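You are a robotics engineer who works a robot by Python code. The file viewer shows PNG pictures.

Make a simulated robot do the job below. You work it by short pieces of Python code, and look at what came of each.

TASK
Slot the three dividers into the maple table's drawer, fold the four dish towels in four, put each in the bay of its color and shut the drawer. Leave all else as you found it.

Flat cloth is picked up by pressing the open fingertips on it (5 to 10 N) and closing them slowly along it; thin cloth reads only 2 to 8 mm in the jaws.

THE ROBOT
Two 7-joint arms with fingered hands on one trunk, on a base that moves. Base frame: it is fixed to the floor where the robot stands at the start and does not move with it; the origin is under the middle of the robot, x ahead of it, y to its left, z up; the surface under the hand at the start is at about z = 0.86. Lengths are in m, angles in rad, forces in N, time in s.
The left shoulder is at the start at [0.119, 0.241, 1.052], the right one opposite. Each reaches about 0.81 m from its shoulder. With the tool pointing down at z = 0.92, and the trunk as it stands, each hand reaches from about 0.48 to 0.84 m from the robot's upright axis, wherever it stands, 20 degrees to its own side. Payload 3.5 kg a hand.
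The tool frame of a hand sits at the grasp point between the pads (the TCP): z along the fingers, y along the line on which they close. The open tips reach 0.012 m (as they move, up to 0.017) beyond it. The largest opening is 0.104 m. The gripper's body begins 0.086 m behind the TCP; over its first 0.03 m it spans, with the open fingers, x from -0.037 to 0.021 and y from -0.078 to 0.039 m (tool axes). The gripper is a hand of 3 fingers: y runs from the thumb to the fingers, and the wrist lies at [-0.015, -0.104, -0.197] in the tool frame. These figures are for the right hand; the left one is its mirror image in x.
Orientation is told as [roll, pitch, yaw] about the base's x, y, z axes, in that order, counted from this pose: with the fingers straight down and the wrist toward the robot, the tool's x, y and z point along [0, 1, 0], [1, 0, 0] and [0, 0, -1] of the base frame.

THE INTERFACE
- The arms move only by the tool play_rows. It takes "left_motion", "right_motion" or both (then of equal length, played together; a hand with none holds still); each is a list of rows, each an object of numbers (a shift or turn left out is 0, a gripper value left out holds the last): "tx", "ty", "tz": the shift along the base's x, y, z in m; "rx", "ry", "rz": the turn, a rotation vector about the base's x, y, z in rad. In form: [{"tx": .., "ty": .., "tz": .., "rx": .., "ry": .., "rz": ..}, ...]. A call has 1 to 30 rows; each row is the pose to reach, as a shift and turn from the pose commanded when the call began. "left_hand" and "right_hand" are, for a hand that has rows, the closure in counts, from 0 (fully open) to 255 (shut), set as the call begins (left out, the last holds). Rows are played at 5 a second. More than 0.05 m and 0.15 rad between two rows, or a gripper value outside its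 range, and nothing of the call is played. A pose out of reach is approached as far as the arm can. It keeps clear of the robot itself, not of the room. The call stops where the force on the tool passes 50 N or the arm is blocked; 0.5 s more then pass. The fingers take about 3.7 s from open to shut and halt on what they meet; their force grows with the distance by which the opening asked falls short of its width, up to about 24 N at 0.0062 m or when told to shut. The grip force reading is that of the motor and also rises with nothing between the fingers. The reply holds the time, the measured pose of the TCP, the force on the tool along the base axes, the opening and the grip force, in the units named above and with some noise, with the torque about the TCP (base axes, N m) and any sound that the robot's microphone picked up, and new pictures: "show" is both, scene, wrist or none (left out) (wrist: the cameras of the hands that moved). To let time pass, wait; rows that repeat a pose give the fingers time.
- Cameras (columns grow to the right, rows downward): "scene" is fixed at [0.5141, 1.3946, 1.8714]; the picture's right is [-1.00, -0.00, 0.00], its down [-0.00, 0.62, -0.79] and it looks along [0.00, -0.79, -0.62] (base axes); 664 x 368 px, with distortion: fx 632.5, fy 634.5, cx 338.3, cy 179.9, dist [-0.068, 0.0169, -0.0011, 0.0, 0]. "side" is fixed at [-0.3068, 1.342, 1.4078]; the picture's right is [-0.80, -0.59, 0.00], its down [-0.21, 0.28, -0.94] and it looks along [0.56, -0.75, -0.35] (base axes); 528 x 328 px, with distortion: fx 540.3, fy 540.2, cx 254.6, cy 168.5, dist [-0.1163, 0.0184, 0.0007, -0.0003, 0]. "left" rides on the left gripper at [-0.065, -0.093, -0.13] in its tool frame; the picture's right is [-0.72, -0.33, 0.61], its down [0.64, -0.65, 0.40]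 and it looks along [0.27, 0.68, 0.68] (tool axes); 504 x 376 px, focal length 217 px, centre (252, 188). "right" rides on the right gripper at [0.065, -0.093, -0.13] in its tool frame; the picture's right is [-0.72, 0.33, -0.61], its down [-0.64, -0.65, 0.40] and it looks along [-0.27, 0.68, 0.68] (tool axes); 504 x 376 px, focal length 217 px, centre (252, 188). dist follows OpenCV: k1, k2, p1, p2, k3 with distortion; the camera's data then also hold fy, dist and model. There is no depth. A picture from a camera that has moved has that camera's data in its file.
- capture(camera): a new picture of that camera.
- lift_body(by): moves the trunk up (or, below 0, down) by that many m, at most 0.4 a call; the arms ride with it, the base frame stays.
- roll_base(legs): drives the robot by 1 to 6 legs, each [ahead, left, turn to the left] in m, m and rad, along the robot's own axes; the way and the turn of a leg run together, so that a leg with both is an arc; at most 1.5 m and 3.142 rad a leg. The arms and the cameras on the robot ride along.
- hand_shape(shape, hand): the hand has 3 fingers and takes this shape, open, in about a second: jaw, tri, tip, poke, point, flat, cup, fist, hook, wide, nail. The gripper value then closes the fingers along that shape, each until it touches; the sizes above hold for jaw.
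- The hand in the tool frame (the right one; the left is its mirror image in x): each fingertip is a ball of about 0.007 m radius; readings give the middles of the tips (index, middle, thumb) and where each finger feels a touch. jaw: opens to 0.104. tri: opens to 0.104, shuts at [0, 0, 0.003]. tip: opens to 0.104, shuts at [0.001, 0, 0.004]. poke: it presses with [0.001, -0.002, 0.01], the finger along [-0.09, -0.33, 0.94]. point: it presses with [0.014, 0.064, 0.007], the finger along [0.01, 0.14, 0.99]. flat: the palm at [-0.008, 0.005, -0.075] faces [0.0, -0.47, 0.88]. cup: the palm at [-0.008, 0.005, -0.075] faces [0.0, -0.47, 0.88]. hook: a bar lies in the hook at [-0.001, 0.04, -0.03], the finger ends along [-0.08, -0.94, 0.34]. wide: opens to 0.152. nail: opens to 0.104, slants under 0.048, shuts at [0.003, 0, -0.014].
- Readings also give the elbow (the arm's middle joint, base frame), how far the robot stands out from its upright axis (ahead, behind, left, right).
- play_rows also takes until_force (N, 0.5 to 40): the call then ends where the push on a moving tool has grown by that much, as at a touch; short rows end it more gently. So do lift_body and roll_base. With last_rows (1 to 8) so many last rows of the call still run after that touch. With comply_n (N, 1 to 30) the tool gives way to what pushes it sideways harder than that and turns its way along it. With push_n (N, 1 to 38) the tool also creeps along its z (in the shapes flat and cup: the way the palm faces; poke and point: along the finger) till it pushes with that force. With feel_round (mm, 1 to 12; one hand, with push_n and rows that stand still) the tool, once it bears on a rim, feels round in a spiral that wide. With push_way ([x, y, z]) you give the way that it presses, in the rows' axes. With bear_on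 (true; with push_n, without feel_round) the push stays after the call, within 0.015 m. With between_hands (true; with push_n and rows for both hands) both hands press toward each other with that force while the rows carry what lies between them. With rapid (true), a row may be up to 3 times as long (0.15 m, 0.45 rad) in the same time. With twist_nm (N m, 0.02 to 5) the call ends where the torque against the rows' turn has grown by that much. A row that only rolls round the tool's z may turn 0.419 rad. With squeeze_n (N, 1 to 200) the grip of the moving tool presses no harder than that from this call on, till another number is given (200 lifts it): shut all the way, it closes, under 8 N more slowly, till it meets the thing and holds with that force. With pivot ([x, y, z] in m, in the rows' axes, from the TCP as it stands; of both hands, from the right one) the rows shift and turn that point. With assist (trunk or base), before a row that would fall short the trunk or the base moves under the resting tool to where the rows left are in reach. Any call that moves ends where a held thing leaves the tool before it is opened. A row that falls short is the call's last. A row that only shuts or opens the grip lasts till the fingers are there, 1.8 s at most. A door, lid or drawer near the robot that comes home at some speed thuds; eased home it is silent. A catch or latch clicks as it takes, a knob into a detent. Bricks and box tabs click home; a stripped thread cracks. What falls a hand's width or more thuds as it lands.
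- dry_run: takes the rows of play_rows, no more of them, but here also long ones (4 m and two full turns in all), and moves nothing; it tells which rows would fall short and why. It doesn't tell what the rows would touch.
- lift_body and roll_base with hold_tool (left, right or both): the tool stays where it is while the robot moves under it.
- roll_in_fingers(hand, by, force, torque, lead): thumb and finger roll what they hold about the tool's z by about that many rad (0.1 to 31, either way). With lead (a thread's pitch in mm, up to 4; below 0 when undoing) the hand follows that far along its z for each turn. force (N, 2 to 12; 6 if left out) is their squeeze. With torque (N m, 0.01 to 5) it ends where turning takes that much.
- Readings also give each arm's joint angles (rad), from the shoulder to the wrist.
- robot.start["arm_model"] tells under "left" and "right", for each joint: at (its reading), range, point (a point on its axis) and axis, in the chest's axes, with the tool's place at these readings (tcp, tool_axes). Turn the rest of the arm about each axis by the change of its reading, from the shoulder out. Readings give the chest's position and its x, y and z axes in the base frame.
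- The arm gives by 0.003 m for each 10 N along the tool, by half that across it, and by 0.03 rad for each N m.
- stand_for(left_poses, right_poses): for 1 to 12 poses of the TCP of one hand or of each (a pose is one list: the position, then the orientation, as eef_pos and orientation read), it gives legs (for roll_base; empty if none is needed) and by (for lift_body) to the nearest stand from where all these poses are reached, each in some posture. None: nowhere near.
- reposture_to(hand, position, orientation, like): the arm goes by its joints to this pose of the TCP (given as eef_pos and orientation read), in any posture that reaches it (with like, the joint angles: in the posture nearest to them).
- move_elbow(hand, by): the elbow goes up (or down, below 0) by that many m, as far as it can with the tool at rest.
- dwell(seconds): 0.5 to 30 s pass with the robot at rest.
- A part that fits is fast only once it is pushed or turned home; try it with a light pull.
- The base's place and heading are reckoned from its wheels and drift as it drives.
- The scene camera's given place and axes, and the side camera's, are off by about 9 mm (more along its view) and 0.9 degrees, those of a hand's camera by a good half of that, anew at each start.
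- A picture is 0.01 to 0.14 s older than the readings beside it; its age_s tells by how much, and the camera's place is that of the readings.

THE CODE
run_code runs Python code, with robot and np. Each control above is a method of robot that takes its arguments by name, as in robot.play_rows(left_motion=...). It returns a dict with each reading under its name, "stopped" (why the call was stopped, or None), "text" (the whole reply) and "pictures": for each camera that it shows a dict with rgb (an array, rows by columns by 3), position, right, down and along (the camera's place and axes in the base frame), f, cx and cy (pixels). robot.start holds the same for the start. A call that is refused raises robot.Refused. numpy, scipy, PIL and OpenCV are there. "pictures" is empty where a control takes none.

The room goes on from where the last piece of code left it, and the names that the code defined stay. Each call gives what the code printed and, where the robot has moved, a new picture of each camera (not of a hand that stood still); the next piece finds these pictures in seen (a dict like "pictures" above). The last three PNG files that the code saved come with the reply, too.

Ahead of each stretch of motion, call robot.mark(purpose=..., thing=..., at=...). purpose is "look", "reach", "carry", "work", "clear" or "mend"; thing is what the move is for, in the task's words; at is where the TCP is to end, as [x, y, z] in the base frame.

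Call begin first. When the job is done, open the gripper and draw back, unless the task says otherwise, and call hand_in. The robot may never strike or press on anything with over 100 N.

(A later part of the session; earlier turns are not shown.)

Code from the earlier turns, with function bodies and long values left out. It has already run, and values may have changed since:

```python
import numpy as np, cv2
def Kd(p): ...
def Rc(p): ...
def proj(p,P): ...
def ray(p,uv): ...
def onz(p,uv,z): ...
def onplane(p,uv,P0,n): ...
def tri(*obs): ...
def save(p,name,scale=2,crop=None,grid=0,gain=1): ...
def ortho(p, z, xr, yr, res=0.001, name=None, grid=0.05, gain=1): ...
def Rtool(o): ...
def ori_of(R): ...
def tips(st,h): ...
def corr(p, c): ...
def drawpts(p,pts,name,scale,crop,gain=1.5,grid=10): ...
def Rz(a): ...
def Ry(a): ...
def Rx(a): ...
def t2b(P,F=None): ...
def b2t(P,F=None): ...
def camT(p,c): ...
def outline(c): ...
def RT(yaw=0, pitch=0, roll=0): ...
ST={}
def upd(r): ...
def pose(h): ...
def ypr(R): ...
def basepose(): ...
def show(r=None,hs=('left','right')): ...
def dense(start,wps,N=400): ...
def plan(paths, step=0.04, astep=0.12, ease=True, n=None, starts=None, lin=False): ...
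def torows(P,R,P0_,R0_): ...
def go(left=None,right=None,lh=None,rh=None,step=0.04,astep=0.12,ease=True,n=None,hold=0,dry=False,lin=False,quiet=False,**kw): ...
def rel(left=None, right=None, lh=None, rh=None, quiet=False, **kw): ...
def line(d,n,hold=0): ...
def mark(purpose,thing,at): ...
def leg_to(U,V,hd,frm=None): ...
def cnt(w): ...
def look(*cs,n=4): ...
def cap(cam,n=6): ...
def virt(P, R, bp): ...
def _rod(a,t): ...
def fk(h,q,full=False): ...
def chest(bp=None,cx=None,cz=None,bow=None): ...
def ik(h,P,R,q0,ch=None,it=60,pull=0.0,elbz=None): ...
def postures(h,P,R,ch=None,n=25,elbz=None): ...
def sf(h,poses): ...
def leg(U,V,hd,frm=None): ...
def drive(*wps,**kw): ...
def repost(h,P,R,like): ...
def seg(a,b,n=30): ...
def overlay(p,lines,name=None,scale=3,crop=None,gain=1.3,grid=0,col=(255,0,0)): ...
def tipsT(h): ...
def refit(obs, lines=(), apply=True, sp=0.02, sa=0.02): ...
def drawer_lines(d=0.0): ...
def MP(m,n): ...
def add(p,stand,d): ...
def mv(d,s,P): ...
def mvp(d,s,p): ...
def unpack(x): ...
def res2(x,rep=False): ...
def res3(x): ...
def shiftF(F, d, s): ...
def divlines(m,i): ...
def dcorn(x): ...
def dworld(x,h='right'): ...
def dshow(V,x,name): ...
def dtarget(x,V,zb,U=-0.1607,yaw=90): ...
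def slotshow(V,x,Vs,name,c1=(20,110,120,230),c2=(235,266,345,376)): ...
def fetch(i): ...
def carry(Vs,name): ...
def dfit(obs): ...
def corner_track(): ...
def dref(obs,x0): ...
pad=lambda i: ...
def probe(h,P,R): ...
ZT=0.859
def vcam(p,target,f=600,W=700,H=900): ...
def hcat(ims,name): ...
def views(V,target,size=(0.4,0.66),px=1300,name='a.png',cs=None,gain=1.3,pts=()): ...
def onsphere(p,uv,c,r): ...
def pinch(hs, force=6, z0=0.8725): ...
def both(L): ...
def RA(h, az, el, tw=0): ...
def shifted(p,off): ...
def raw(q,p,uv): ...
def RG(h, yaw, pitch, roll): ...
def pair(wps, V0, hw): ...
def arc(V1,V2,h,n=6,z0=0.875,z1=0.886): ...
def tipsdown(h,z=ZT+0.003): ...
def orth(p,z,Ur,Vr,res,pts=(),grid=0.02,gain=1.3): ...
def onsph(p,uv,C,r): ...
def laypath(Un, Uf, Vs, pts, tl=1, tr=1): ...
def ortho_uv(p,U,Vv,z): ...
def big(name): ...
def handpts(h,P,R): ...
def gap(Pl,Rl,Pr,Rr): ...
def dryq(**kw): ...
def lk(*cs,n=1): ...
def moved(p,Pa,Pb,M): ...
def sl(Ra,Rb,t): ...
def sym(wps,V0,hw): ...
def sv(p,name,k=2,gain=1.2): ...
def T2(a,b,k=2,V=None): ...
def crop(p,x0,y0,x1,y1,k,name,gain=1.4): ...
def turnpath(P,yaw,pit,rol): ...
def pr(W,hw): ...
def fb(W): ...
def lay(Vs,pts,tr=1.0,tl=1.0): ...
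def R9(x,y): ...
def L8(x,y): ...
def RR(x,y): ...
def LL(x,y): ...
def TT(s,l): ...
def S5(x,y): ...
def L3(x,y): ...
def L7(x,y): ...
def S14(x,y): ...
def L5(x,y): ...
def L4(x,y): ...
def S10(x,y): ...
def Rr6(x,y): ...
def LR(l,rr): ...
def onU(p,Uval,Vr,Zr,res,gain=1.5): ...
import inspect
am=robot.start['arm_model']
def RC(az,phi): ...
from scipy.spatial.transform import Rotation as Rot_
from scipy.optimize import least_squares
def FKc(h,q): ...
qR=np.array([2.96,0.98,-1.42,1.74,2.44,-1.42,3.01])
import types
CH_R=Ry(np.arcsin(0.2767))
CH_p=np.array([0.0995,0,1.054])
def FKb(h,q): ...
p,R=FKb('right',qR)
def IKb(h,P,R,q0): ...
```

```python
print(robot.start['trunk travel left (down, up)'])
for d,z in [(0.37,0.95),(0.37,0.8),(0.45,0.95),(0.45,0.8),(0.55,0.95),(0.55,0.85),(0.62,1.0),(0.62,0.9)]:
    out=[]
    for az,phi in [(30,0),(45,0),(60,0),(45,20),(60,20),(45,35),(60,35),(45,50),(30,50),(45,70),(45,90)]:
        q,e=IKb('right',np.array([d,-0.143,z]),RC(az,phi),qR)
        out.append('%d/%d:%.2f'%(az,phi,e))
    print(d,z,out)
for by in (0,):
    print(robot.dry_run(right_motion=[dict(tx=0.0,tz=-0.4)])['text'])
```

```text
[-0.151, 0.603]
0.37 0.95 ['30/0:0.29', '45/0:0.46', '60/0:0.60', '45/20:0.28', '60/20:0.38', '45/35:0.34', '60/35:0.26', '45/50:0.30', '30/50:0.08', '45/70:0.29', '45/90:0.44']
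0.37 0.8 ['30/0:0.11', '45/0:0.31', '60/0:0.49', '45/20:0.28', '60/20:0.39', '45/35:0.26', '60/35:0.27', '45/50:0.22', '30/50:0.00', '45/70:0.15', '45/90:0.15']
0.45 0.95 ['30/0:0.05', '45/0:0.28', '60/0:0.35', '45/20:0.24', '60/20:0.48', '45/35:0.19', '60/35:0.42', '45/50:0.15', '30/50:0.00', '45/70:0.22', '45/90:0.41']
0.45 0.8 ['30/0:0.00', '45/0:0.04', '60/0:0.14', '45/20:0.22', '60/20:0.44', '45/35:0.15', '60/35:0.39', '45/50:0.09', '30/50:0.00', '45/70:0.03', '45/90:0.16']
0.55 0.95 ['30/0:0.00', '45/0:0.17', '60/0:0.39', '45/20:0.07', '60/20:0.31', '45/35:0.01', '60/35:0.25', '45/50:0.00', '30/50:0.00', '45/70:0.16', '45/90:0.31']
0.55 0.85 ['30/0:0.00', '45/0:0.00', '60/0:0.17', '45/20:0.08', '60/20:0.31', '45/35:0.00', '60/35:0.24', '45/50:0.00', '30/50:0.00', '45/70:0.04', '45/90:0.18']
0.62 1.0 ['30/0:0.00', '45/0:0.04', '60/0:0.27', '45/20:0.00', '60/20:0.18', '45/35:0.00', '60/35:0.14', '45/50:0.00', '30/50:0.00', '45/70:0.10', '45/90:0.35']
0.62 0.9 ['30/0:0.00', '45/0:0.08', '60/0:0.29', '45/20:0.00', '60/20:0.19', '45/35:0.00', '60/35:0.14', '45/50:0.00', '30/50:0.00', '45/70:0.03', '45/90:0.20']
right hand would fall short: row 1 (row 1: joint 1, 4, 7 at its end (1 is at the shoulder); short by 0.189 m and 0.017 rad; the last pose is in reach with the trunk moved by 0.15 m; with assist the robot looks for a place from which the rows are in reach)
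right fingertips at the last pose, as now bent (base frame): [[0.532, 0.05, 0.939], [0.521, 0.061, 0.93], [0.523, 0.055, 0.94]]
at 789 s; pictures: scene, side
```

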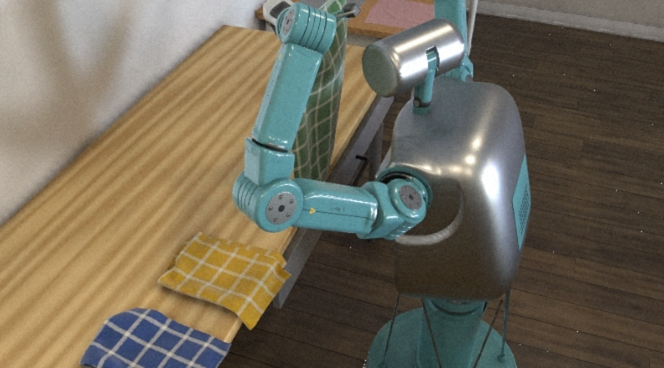

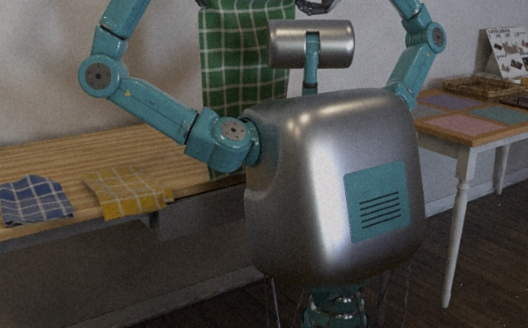

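```python
mark('work','green towel',(-0.11,0.20,1.13))
r=drive((-0.77,0.185,0));show()
Pl,Rl=pose('left');Pr,Rr=pose('right')
V0=0.20;hw=0.143
L=[((-0.25,V0+hw,1.23),RG('left',20,30,26)),((-0.11,V0+hw,1.13),RG('left',15,38,20))]
Rt=[((-0.25,V0-hw,1.23),RC(30,12)),((-0.11,V0-hw,1.13),RC(47,35))]
print(dryq(left=L,right=Rt,step=0.03))
```

```text
t=792.0 stopped=None base [-0.761  0.185  0.333] chest z 1.0539
  left [-0.3971  0.3481  1.3417] [-21.3  25.1 -30.2] F [-0.7 -3.1 -0.2] w 0.0 gf 23.6 elb [-0.48  0.64  1.2 ] q [2.49, 0.82, -0.68, 1.7, 1.89, -1.62, 1.0]
  right [-0.3937  0.0573  1.3391] [-19.5 -74.9  89.7] F [-2.   4.8 -4.5] w 0.0 gf 23.6 elb [-0.56 -0.29  1.22] q [2.96, 0.98, -1.42, 1.74, 2.44, -1.42, 3.01]
t=792.0 stopped=None base [-0.761  0.185  0.333] chest z 1.0539
  left [-0.3971  0.3481  1.3417] [-21.3  25.1 -30.2] F [-0.7 -3.1 -0.2] w 0.0 gf 23.6 elb [-0.48  0.64  1.2 ] q [2.49, 0.82, -0.68, 1.7, 1.89, -1.62, 1.0]
  right [-0.3937  0.0573  1.3391] [-19.5 -74.9  89.7] F [-2.   4.8 -4.5] w 0.0 gf 23.6 elb [-0.56 -0.29  1.22] q [2.96, 0.98, -1.42, 1.74, 2.44, -1.42, 3.01]
every row is in reach
at 793 s; pictures: scene, right, left, side
```

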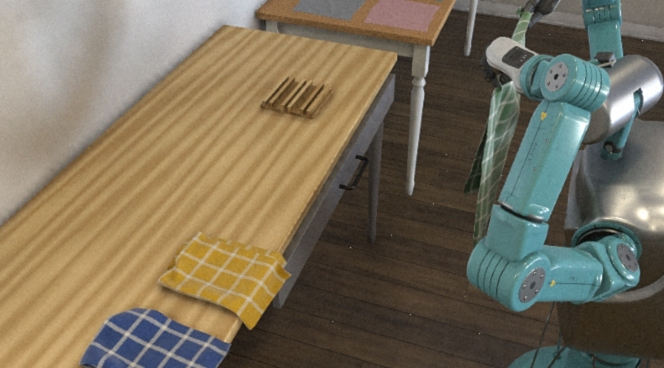

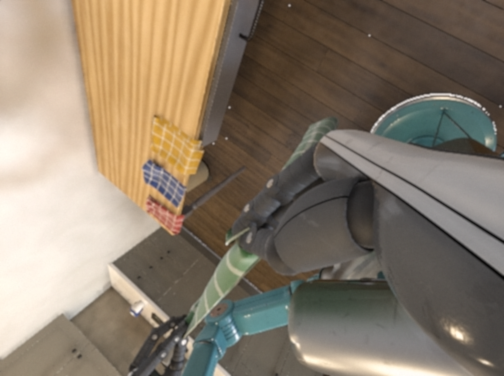

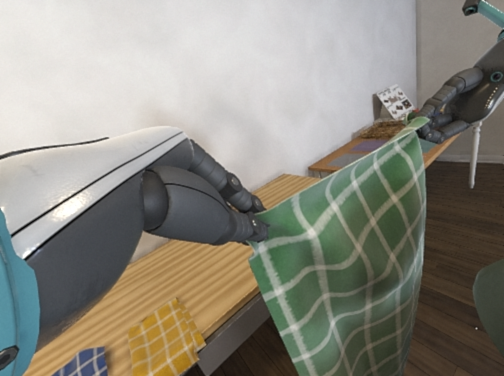

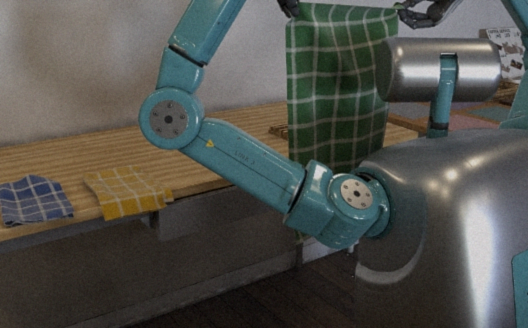

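```python
r=go(left=L,right=Rt,step=0.03,hold=2)
V=lk('left','right','scene','side',n=2)
hcat([crop(V['scene'],250,40,500,368,3,None),crop(V['side'],150,20,400,328,3.2,None)],'a.png')
```

```text
t=799.5 stopped=None base [-0.761  0.185  0.333] chest z 1.0542
  left [-0.1104  0.3425  1.1298] [-14.9  37.7 -20.2] F [-0.8  0.2  0.1] w 0.0 gf 24.8 elb [-0.43  0.64  1.05] q [1.78, 0.86, -0.92, 1.81, 1.16, -0.9, 0.72]
  right [-0.1104  0.0568  1.1296] [-179.6  -55.   -42.9] F [-1.6  0.3 -4.7] w 0.0 gf 24.1 elb [-0.43 -0.16  1.24] q [2.66, 0.45, -2.23, 1.07, 2.76, -1.36, 3.0]
  | left joints allow a turn about the tool's z of: [1.92, -2.793]
  | right joints allow a turn about the tool's z of: [0.0, -3.316]
at 803 s; pictures: scene, right, left, side, a.png
```

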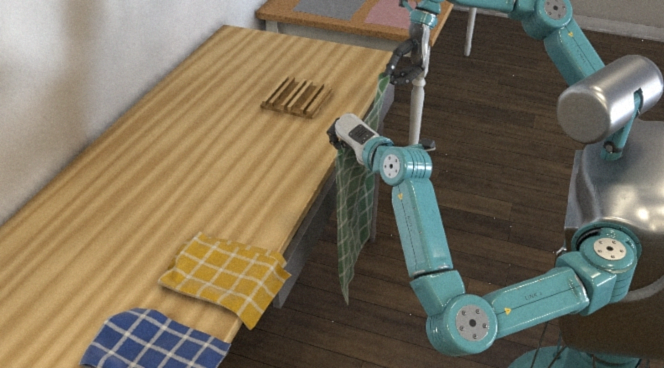

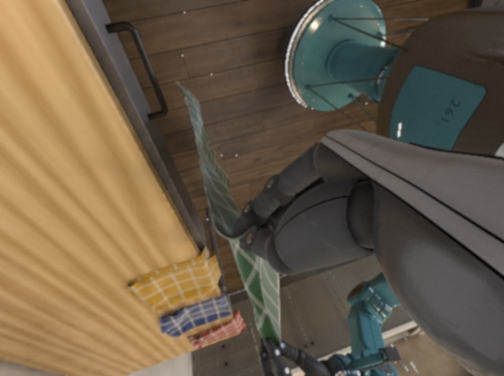

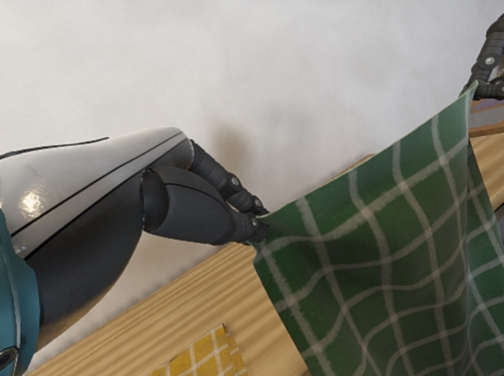

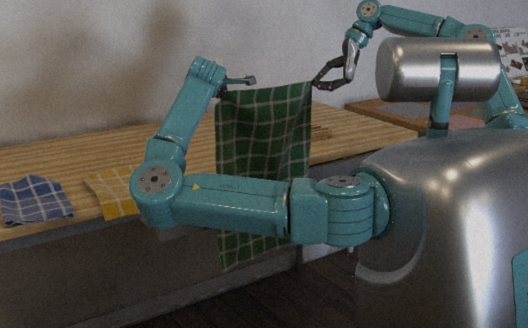

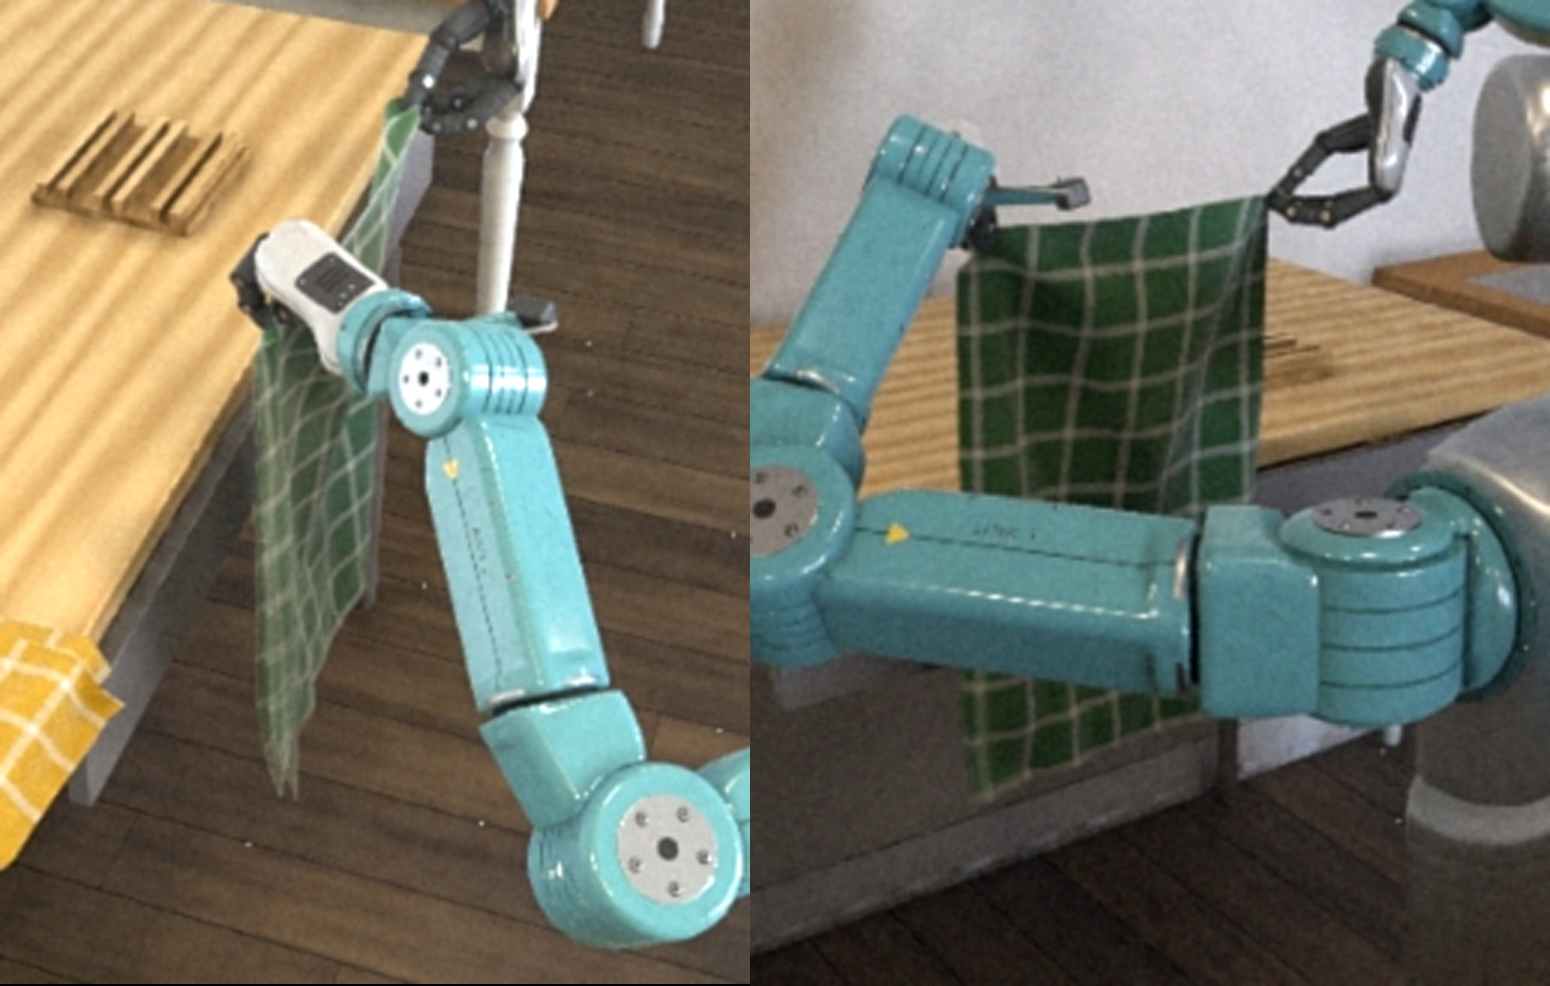

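```python
mark('work','green towel',(0.28,0.20,1.10))
hw=0.1465
L=[((-0.10,V0+hw,1.10),RG('left',15,38,20))];Rt=[((-0.10,V0-hw,1.10),RC(47,38))]
print(dryq(left=L,right=Rt))
r=go(left=L,right=Rt,step=0.03)
r=drive((-0.38,0.185,0))
V=lk('left','right','scene','side',n=2)
hcat([crop(V['scene'],120,40,400,368,3,None),crop(V['side'],150,20,400,328,3.2,None)],'a.png')
```

```text
every row is in reach
t=805.0 stopped=None base [-0.761  0.185  0.333] chest z 1.0542
  left [-0.1     0.3464  1.1004] [-15.   38.2 -19.9] F [-0.8 -0.9  0.3] w 0.0 gf 24.1 elb [-0.44  0.65  1.03] q [1.71, 0.88, -0.93, 1.82, 1.12, -0.83, 0.71]
  right [-0.0996  0.0537  1.1002] [179.8 -52.2 -42.9] F [-1.1  1.9 -4.2] w 0.0 gf 24.6 elb [-0.42 -0.16  1.23] q [2.59, 0.44, -2.22, 1.03, 2.75, -1.37, 3.0]
  | left joints allow a turn about the tool's z of: [2.094, -2.967]
  | right joints allow a turn about the tool's z of: [0.0, -3.316]
t=808.0 stopped=None base [-0.385  0.188  0.849] chest z 1.0541
  left [0.2778 0.3511 1.0998] [-14.9  38.1 -19.9] F [-0.3 -0.5 -0.3] w 0.0 gf 24.0 elb [-0.06  0.65  1.03] q [1.71, 0.88, -0.93, 1.82, 1.12, -0.83, 0.71]
  right [0.2794 0.058  1.1001] [-179.8  -52.2  -42.8] F [-1.7  1.  -4.8] w 0.0 gf 24.2 elb [-0.04 -0.16  1.23] q [2.59, 0.44, -2.22, 1.03, 2.75, -1.37, 3.0]
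at 809 s; pictures: scene, right, left, side, a.png
```

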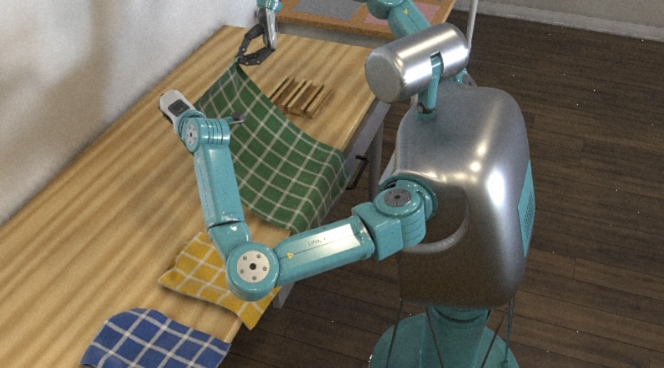

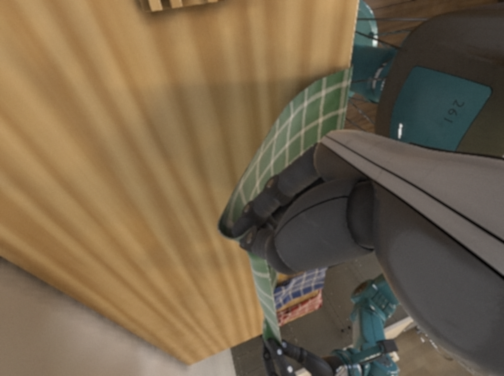

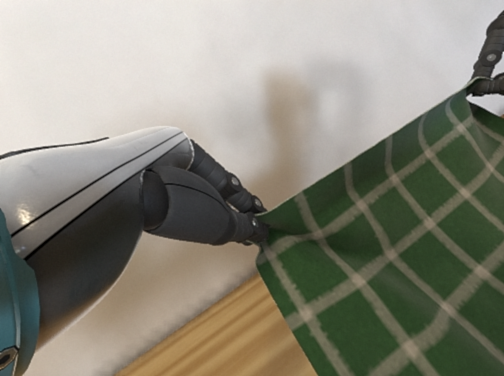

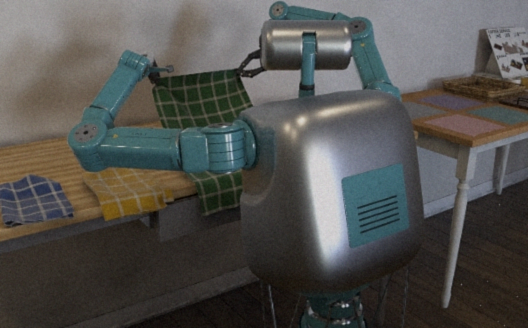

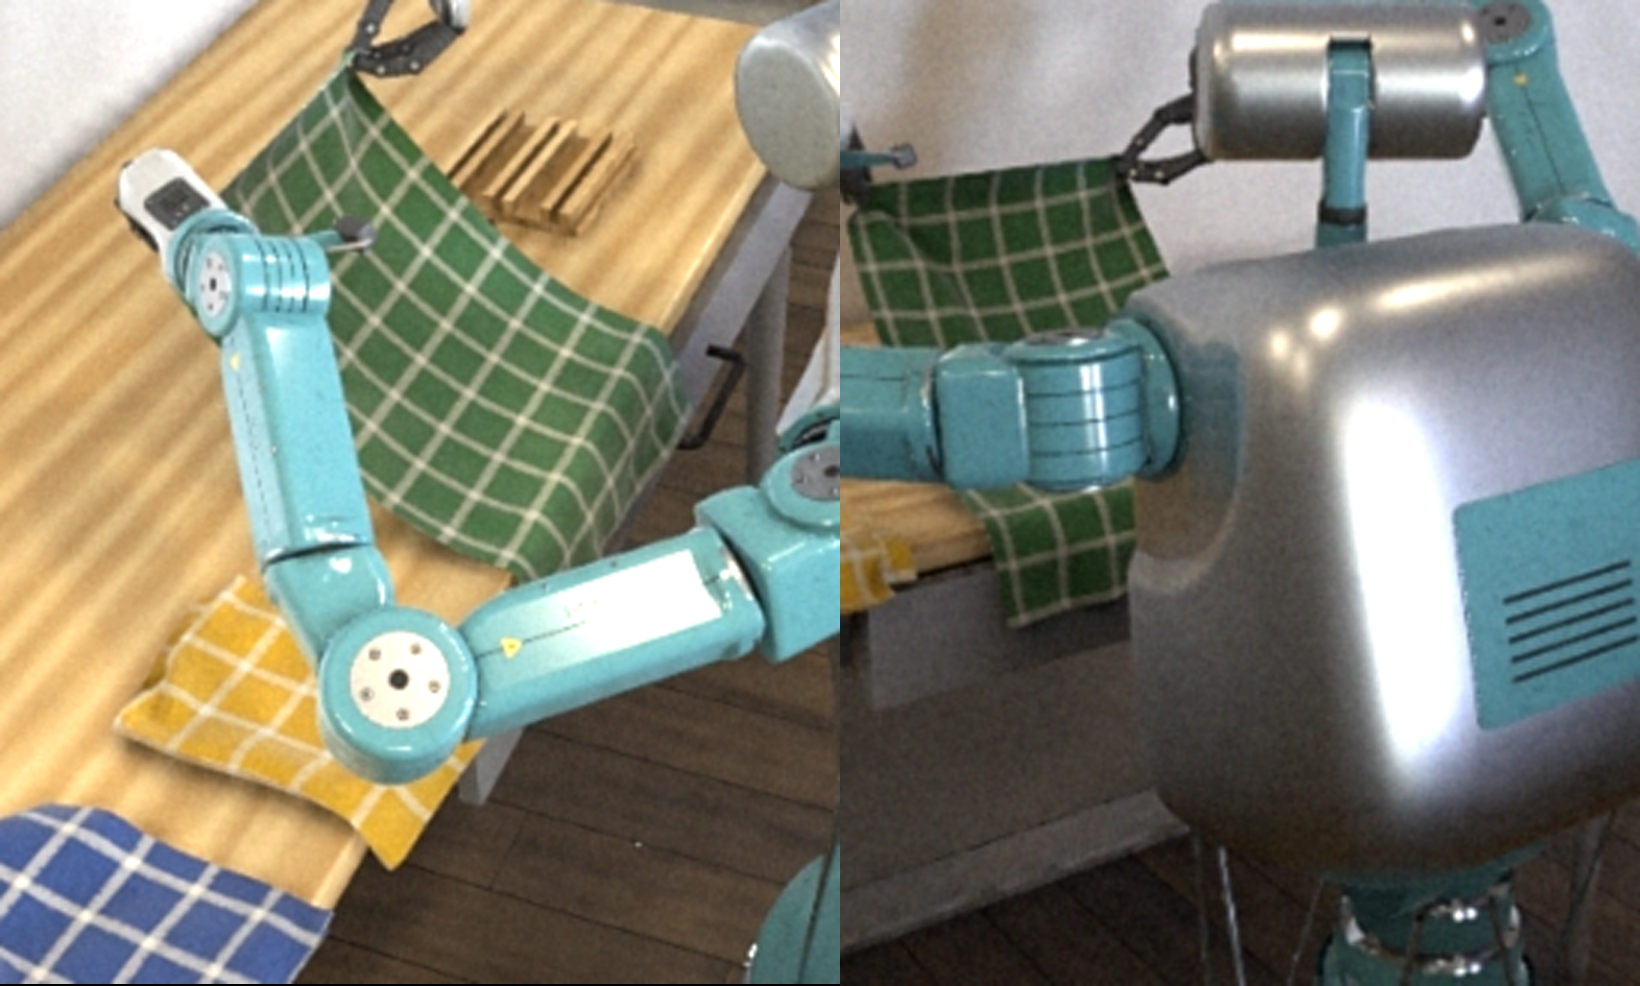

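```python
V0=0.2045
def PW(W): return dict(left=[((w[0],V0+hw,w[1]),RG('left',*w[2])) for w in W],right=[((w[0],V0-hw,w[1]),w[3]) for w in W])
W1=[(0.36,1.06,(13,40,17),RC(48,28)),(0.45,1.03,(10,44,12),RC(52,12))]
print(dryq(**PW(W1),step=0.03))
W2=[(0.405,1.045,(12,42,14),RC(48,18)),(0.325,1.045,(14,38,18),RC(42,28)),(0.245,1.0,(18,32,22),RA('right',32,24,-110)),(0.175,0.945,(20,26,24),RA('right',26,33,-105)),(0.13,0.905,(22,22,25),RA('right',22,38,-100))]
print(dryq(**PW(W1+W2),step=0.04))
print(dryq(**PW(W1+W2+[(0.10,0.88,(22,18,25),RA('right',20,40,-98))]),step=0.045))
print((RC(42,28)).round(2),RA('right',32,24,-110).round(2),RA('right',20,40,-98).round(2),sep='\n')
print(min(p[2]-r_ for p,r_ in handpts('right',np.array([0.1,0.05,0.88]),RA('right',20,40,-98))))
```

```text
every row is in reach
right hand would fall short: row 5 (row 5: the arm is stretched; short by 0.01 m and 0.017 rad; another posture of the arm reaches the last pose; with assist the robot looks for a place from which the rows are in reach)
every row is in reach
[[ 0.66 -0.47  0.59]
 [-0.67 -0.    0.74]
 [-0.35 -0.88 -0.31]]
[[ 0.72 -0.49  0.48]
 [-0.62 -0.14  0.77]
 [-0.31 -0.86 -0.41]]
[[ 0.9  -0.35  0.26]
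 [-0.42 -0.55  0.72]
 [-0.11 -0.76 -0.64]]
0.8629538238497323
at 809 s; pictures: scene, side
```

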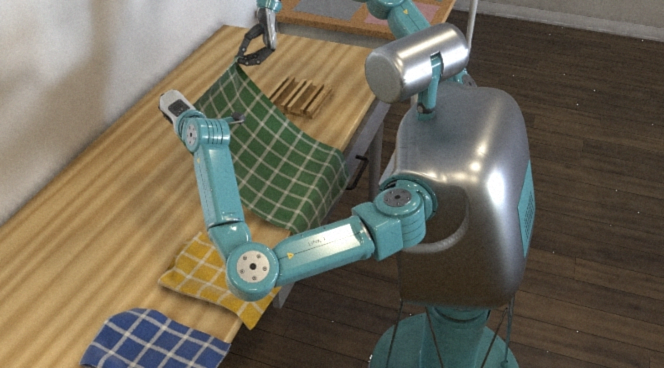

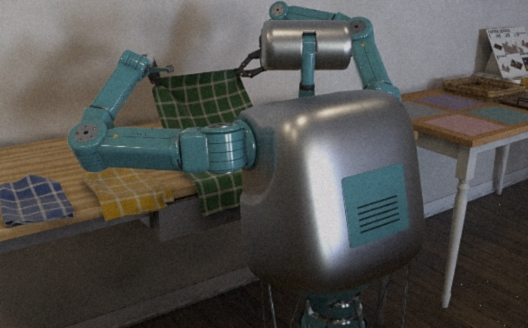

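```python
mark('work','green towel',(0.33,0.205,1.045))
W1=[(0.36,1.06,(13,40,17),RC(48,26)),(0.445,1.03,(10,44,12),RC(53,10))]
print(dryq(**PW(W1),step=0.03))
r=go(**PW(W1),step=0.03)
V=lk('left','right','scene','side',n=2)
hcat([orth(V['scene'],ZT+0.002,(-0.08,0.40),(-0.05,0.47),0.0007),orth(V['right'],ZT+0.002,(-0.08,0.40),(-0.05,0.47),0.0007)],'a.png')
```

```text
every row is in reach
t=810.5 stopped=None base [-0.385  0.188  0.849] chest z 1.0545
  left [0.4451 0.3503 1.0304] [-10.   43.8 -12.4] F [-0.3 -0.6 -0.4] w 0.0 gf 23.8 elb [0.01 0.55 1.01] q [1.67, 0.49, -1.02, 1.14, 0.85, -0.52, 0.5]
  right [0.4448 0.0573 1.0298] [-179.8  -80.   -37. ] F [-3.   0.1 -6. ] w 0.0 gf 23.8 elb [ 0.03 -0.11  1.13] q [2.17, 0.28, -1.97, 0.61, 2.38, -0.94, 2.73]
  | left joints allow a turn about the tool's z of: [0.0, -1.745]
  | right joints allow a turn about the tool's z of: [0.175, -0.698]
at 814 s; pictures: scene, right, left, side, a.png
```

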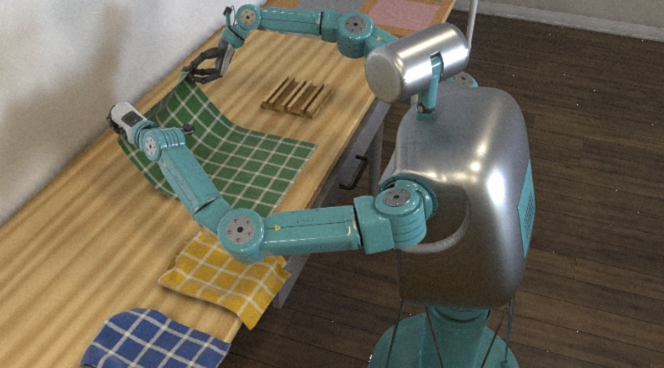

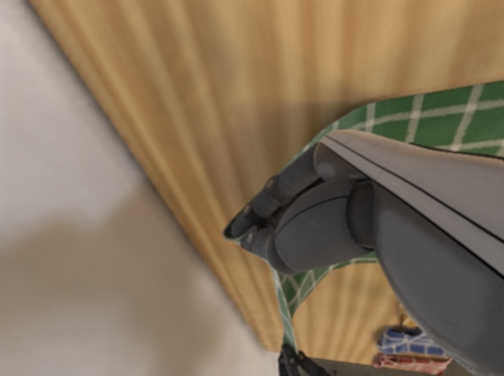

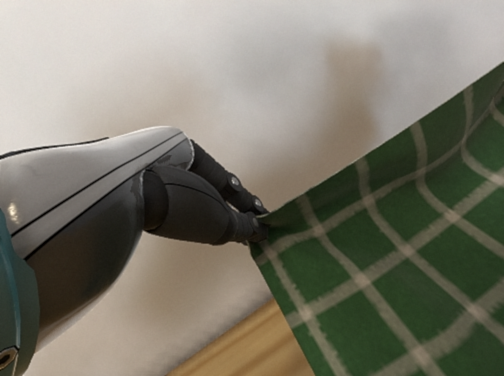

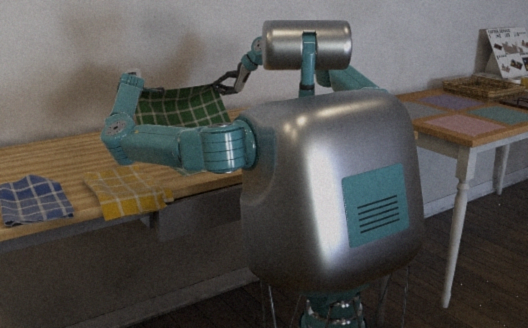

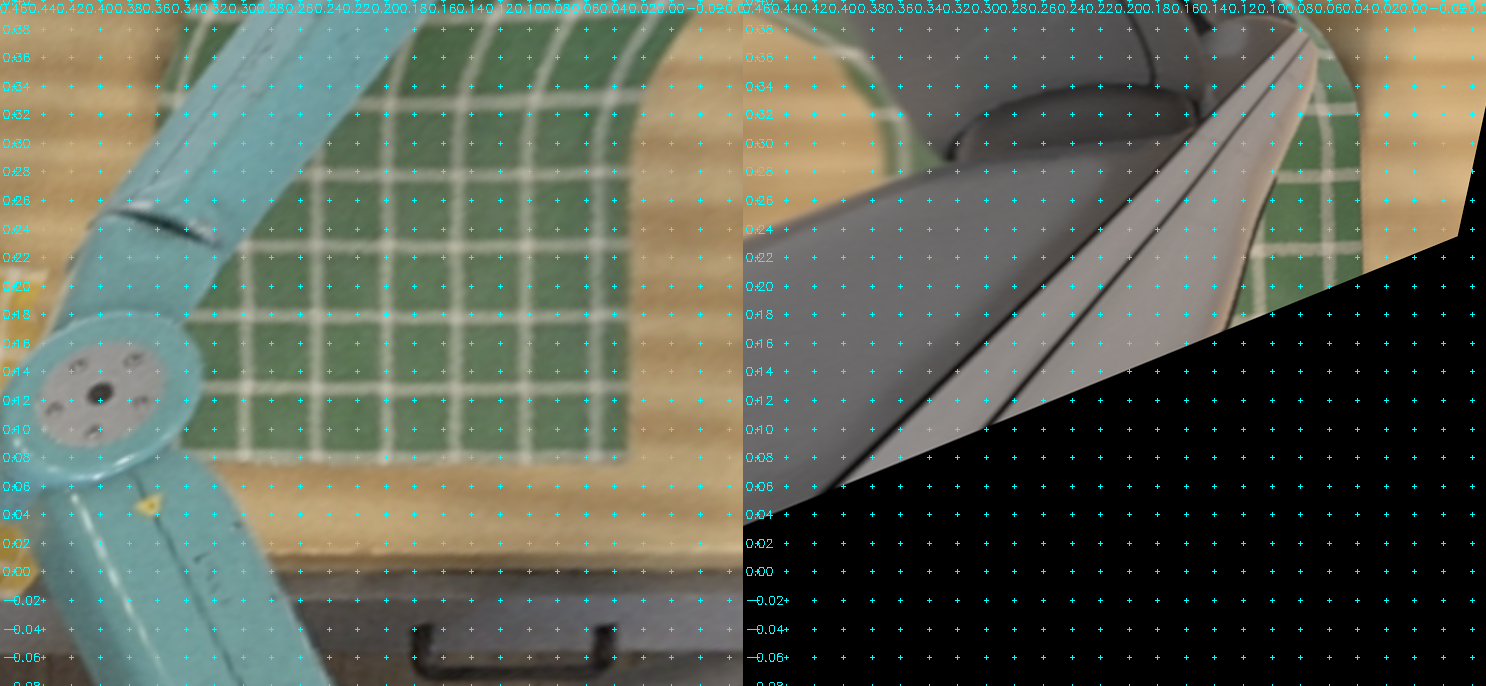

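```python
mark('work','green towel',(0.14,0.205,0.905))
W2=[(0.405,1.045,(12,42,14),RC(50,16)),(0.33,1.045,(14,38,18),RC(43,26)),(0.255,1.0,(18,32,22),RA('right',32,24,-110)),(0.185,0.945,(20,26,24),RA('right',26,33,-105)),(0.14,0.905,(22,22,25),RA('right',22,38,-100))]
print(dryq(**PW(W2),step=0.03))
r=go(**PW(W2),step=0.03)
V=lk('left','right','scene','side',n=2)
hcat([orth(V['scene'],ZT+0.002,(-0.02,0.40),(-0.05,0.47),0.0007),orth(V['left'],ZT+0.002,(-0.02,0.40),(-0.05,0.47),0.0007)],'a.png')
```

```text
every row is in reach
t=818.4 stopped=None base [-0.385  0.188  0.849] chest z 1.0532
  left [0.1394 0.3511 0.9042] [-21.8  22.1 -24.7] F [-0.2 -1.8  0.7] w 0.0 gf 23.5 elb [-0.16  0.71  1.  ] q [1.28, 1.24, -1.01, 2.26, 1.16, -0.61, 0.77]
  right [0.1398 0.0588 0.9052] [-128.4  -51.1  -12.7] F [ 0.8  3.8 -3.8] w 0.0 gf 23.7 elb [-0.06 -0.24  1.18] q [2.53, 0.75, -2.22, 1.95, 2.15, -1.03, 3.0]
  | left joints allow a turn about the tool's z of: [0.175, -2.269]
  | right joints allow a turn about the tool's z of: [0.698, -2.618]
at 818 s; pictures: scene, right, left, side, a.png
```

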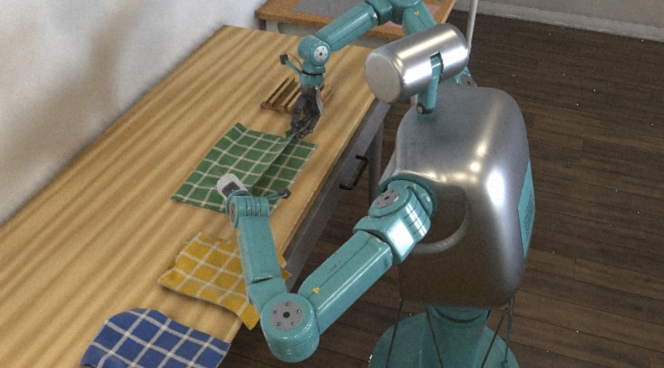

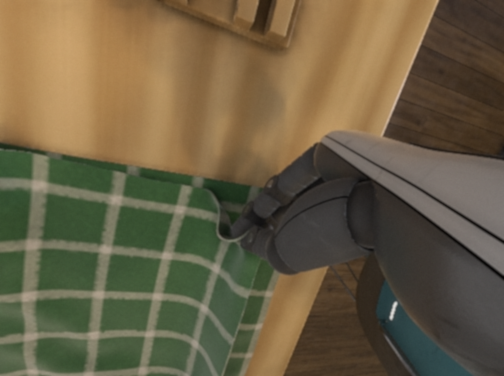

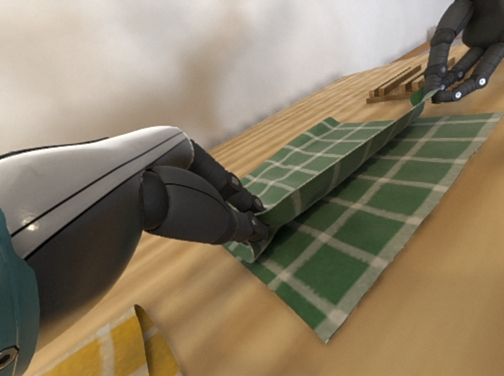

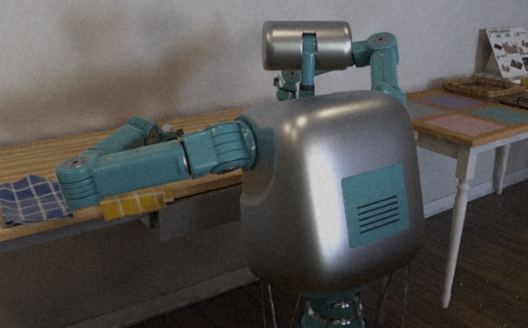

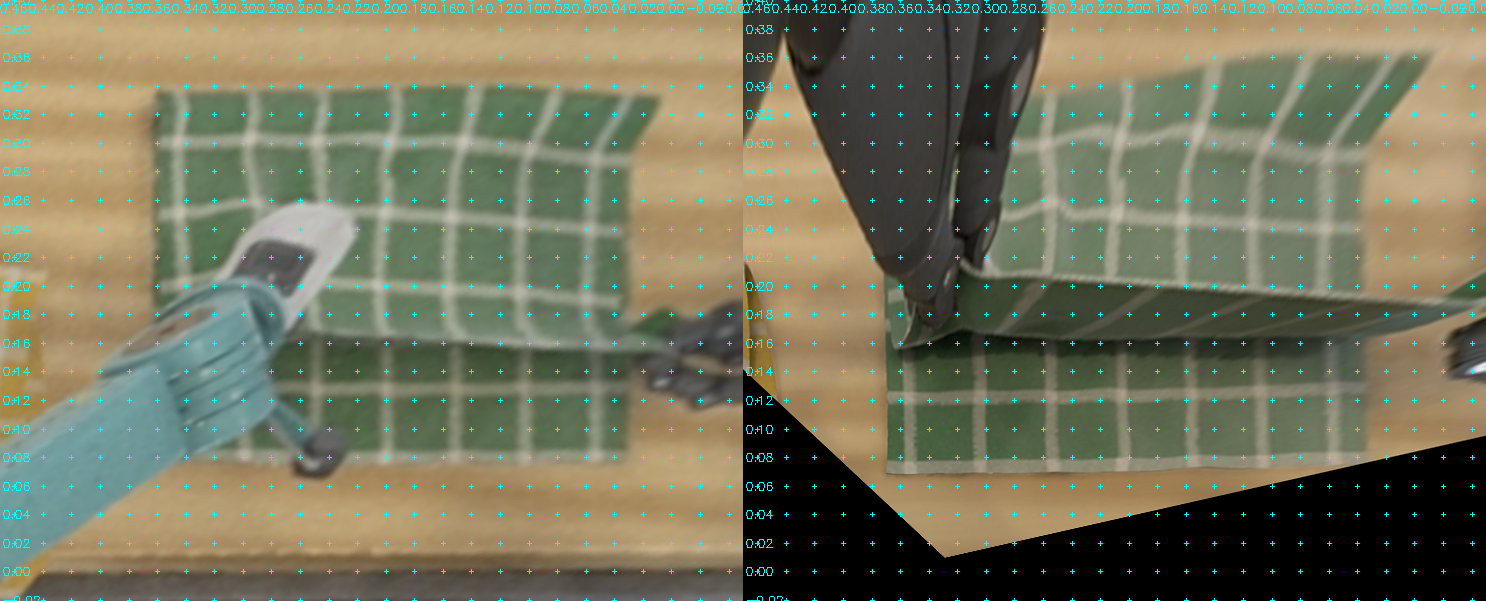

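```python
mark('work','green towel',(0.105,0.205,0.882))
W3=[(0.104,0.882,(22,18,25),RA('right',20,42,-98))]
print(dryq(**PW(W3),step=0.02))
r=go(**PW(W3),step=0.02)
V=lk('left','right','scene',n=2)
hcat([orth(V['scene'],ZT+0.004,(-0.02,0.40),(-0.05,0.47),0.0007),orth(V['right'],ZT+0.004,(-0.02,0.40),(-0.05,0.47),0.0007)],'a.png')
```

```text
every row is in reach
t=819.6 stopped=None base [-0.385  0.188  0.849] chest z 1.0534
  left [0.1036 0.3502 0.8827] [-22.1  18.2 -25.2] F [-0.4 -2.   0.5] w 0.0 gf 24.1 elb [-0.18  0.72  1.  ] q [1.23, 1.31, -1.02, 2.36, 1.12, -0.62, 0.83]
  right [0.104  0.0584 0.8817] [-121.6  -47.2   -8.5] F [ 0.3  4.  -2.9] w 0.0 gf 23.7 elb [-0.07 -0.22  1.21] q [2.65, 0.67, -2.39, 2.09, 2.15, -0.92, 3.01]
  | left joints allow a turn about the tool's z of: [0.175, -2.094]
  | right joints allow a turn about the tool's z of: [0.698, -0.349]
at 820 s; pictures: scene, right, left, side, a.png
```

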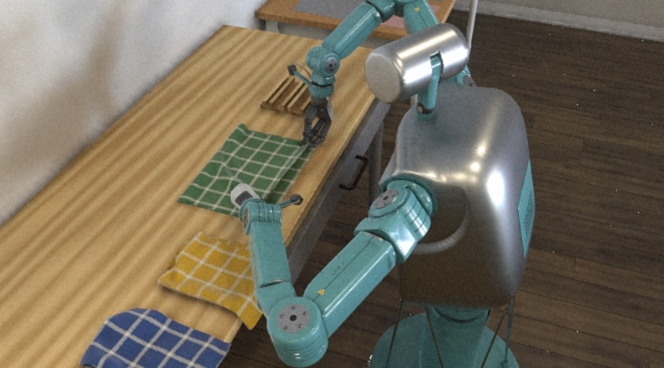

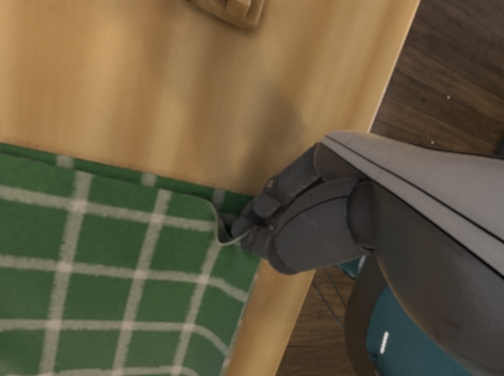

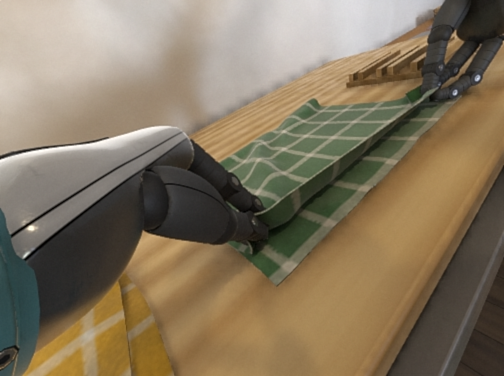

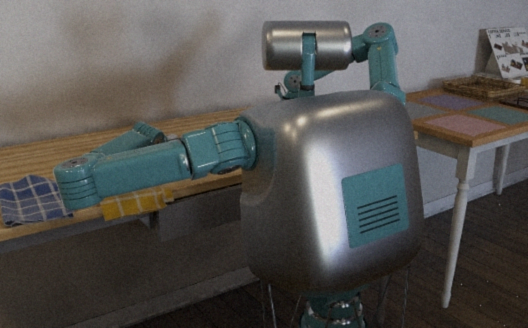

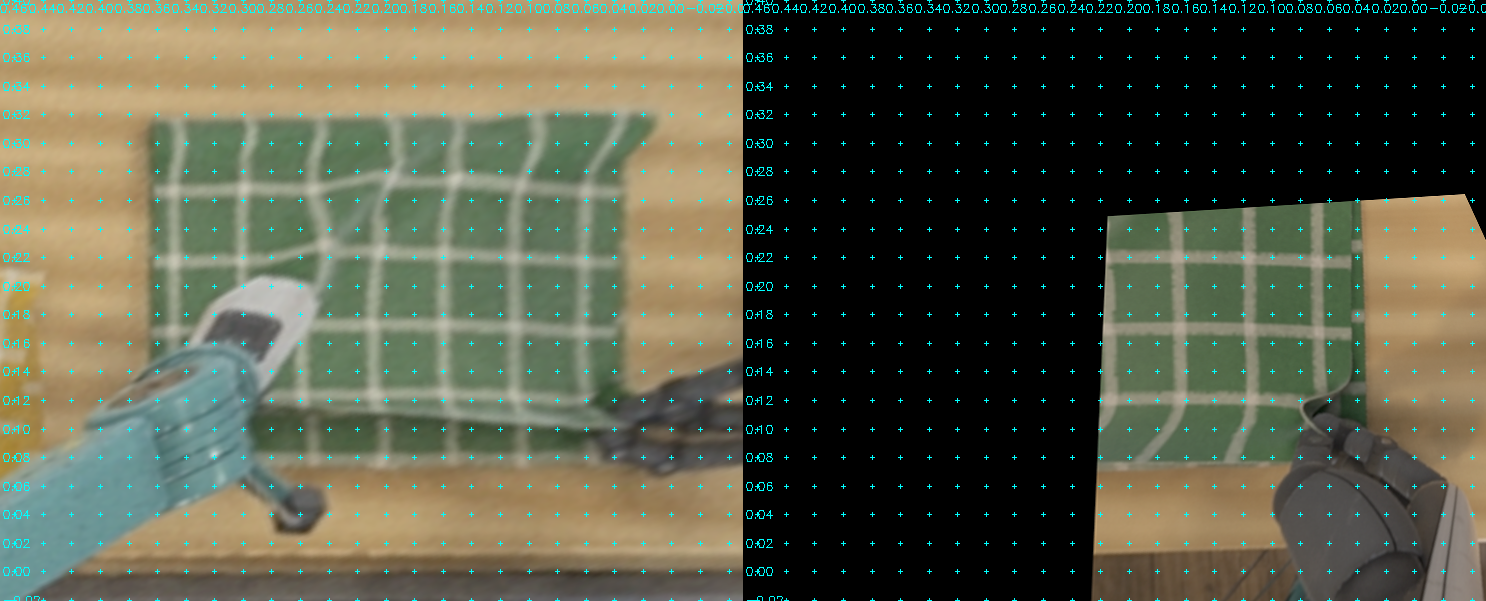

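```python
mark('clear','green towel',(0.05,0.205,0.93))
Pl,Rl=pose('left');Pr,Rr=pose('right')
Lw=[((0.10,0.351,0.884),RG('left',22,16,25)),((0.068,0.353,0.884),RG('left',22,8,22)),((0.055,0.355,0.93),RG('left',30,5,15))]
Rw=[((0.102,0.056,0.886),RA('right',20,43,-97)),((0.072,0.04,0.886),RA('right',16,50,-88)),((0.06,0.025,0.93),RA('right',12,58,-65))]
print(dryq(left=Lw,right=Rw,step=0.02))
r=go(left=Lw[:1],right=Rw[:1],lh=cnt(0.026),rh=cnt(0.026),n=3,hold=2,quiet=True)
r=go(left=Lw[1:],right=Rw[1:],step=0.02)
V=lk('left','right','scene',n=2)
hcat([orth(V['scene'],ZT+0.004,(-0.02,0.40),(-0.05,0.47),0.0007),orth(V['right'],ZT+0.004,(-0.02,0.40),(-0.05,0.47),0.0007)],'a.png')
```

```text
every row is in reach
t=823.1 stopped=None base [-0.385  0.188  0.849] chest z 1.0544
  left [0.0551 0.3546 0.9301] [-29.9   4.9 -15. ] F [0.3 1.  0.1] w 0.029 gf 0.1 elb [-0.14  0.71  1.02] q [1.51, 1.22, -0.94, 2.42, 1.46, -1.14, 0.76]
  right [0.0596 0.0246 0.9285] [-73.2 -28.6  14.9] F [ 0.5 -0.3 -3.1] w 0.0283 gf 0.0 elb [-0.09 -0.25  1.2 ] q [2.64, 0.82, -2.05, 2.34, 1.77, -1.37, 2.83]
  | left joints allow a turn about the tool's z of: [3.665, -2.967]
  | right joints allow a turn about the tool's z of: [1.047, -0.349]
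at 823 s; pictures: scene, right, left, side, a.png
```

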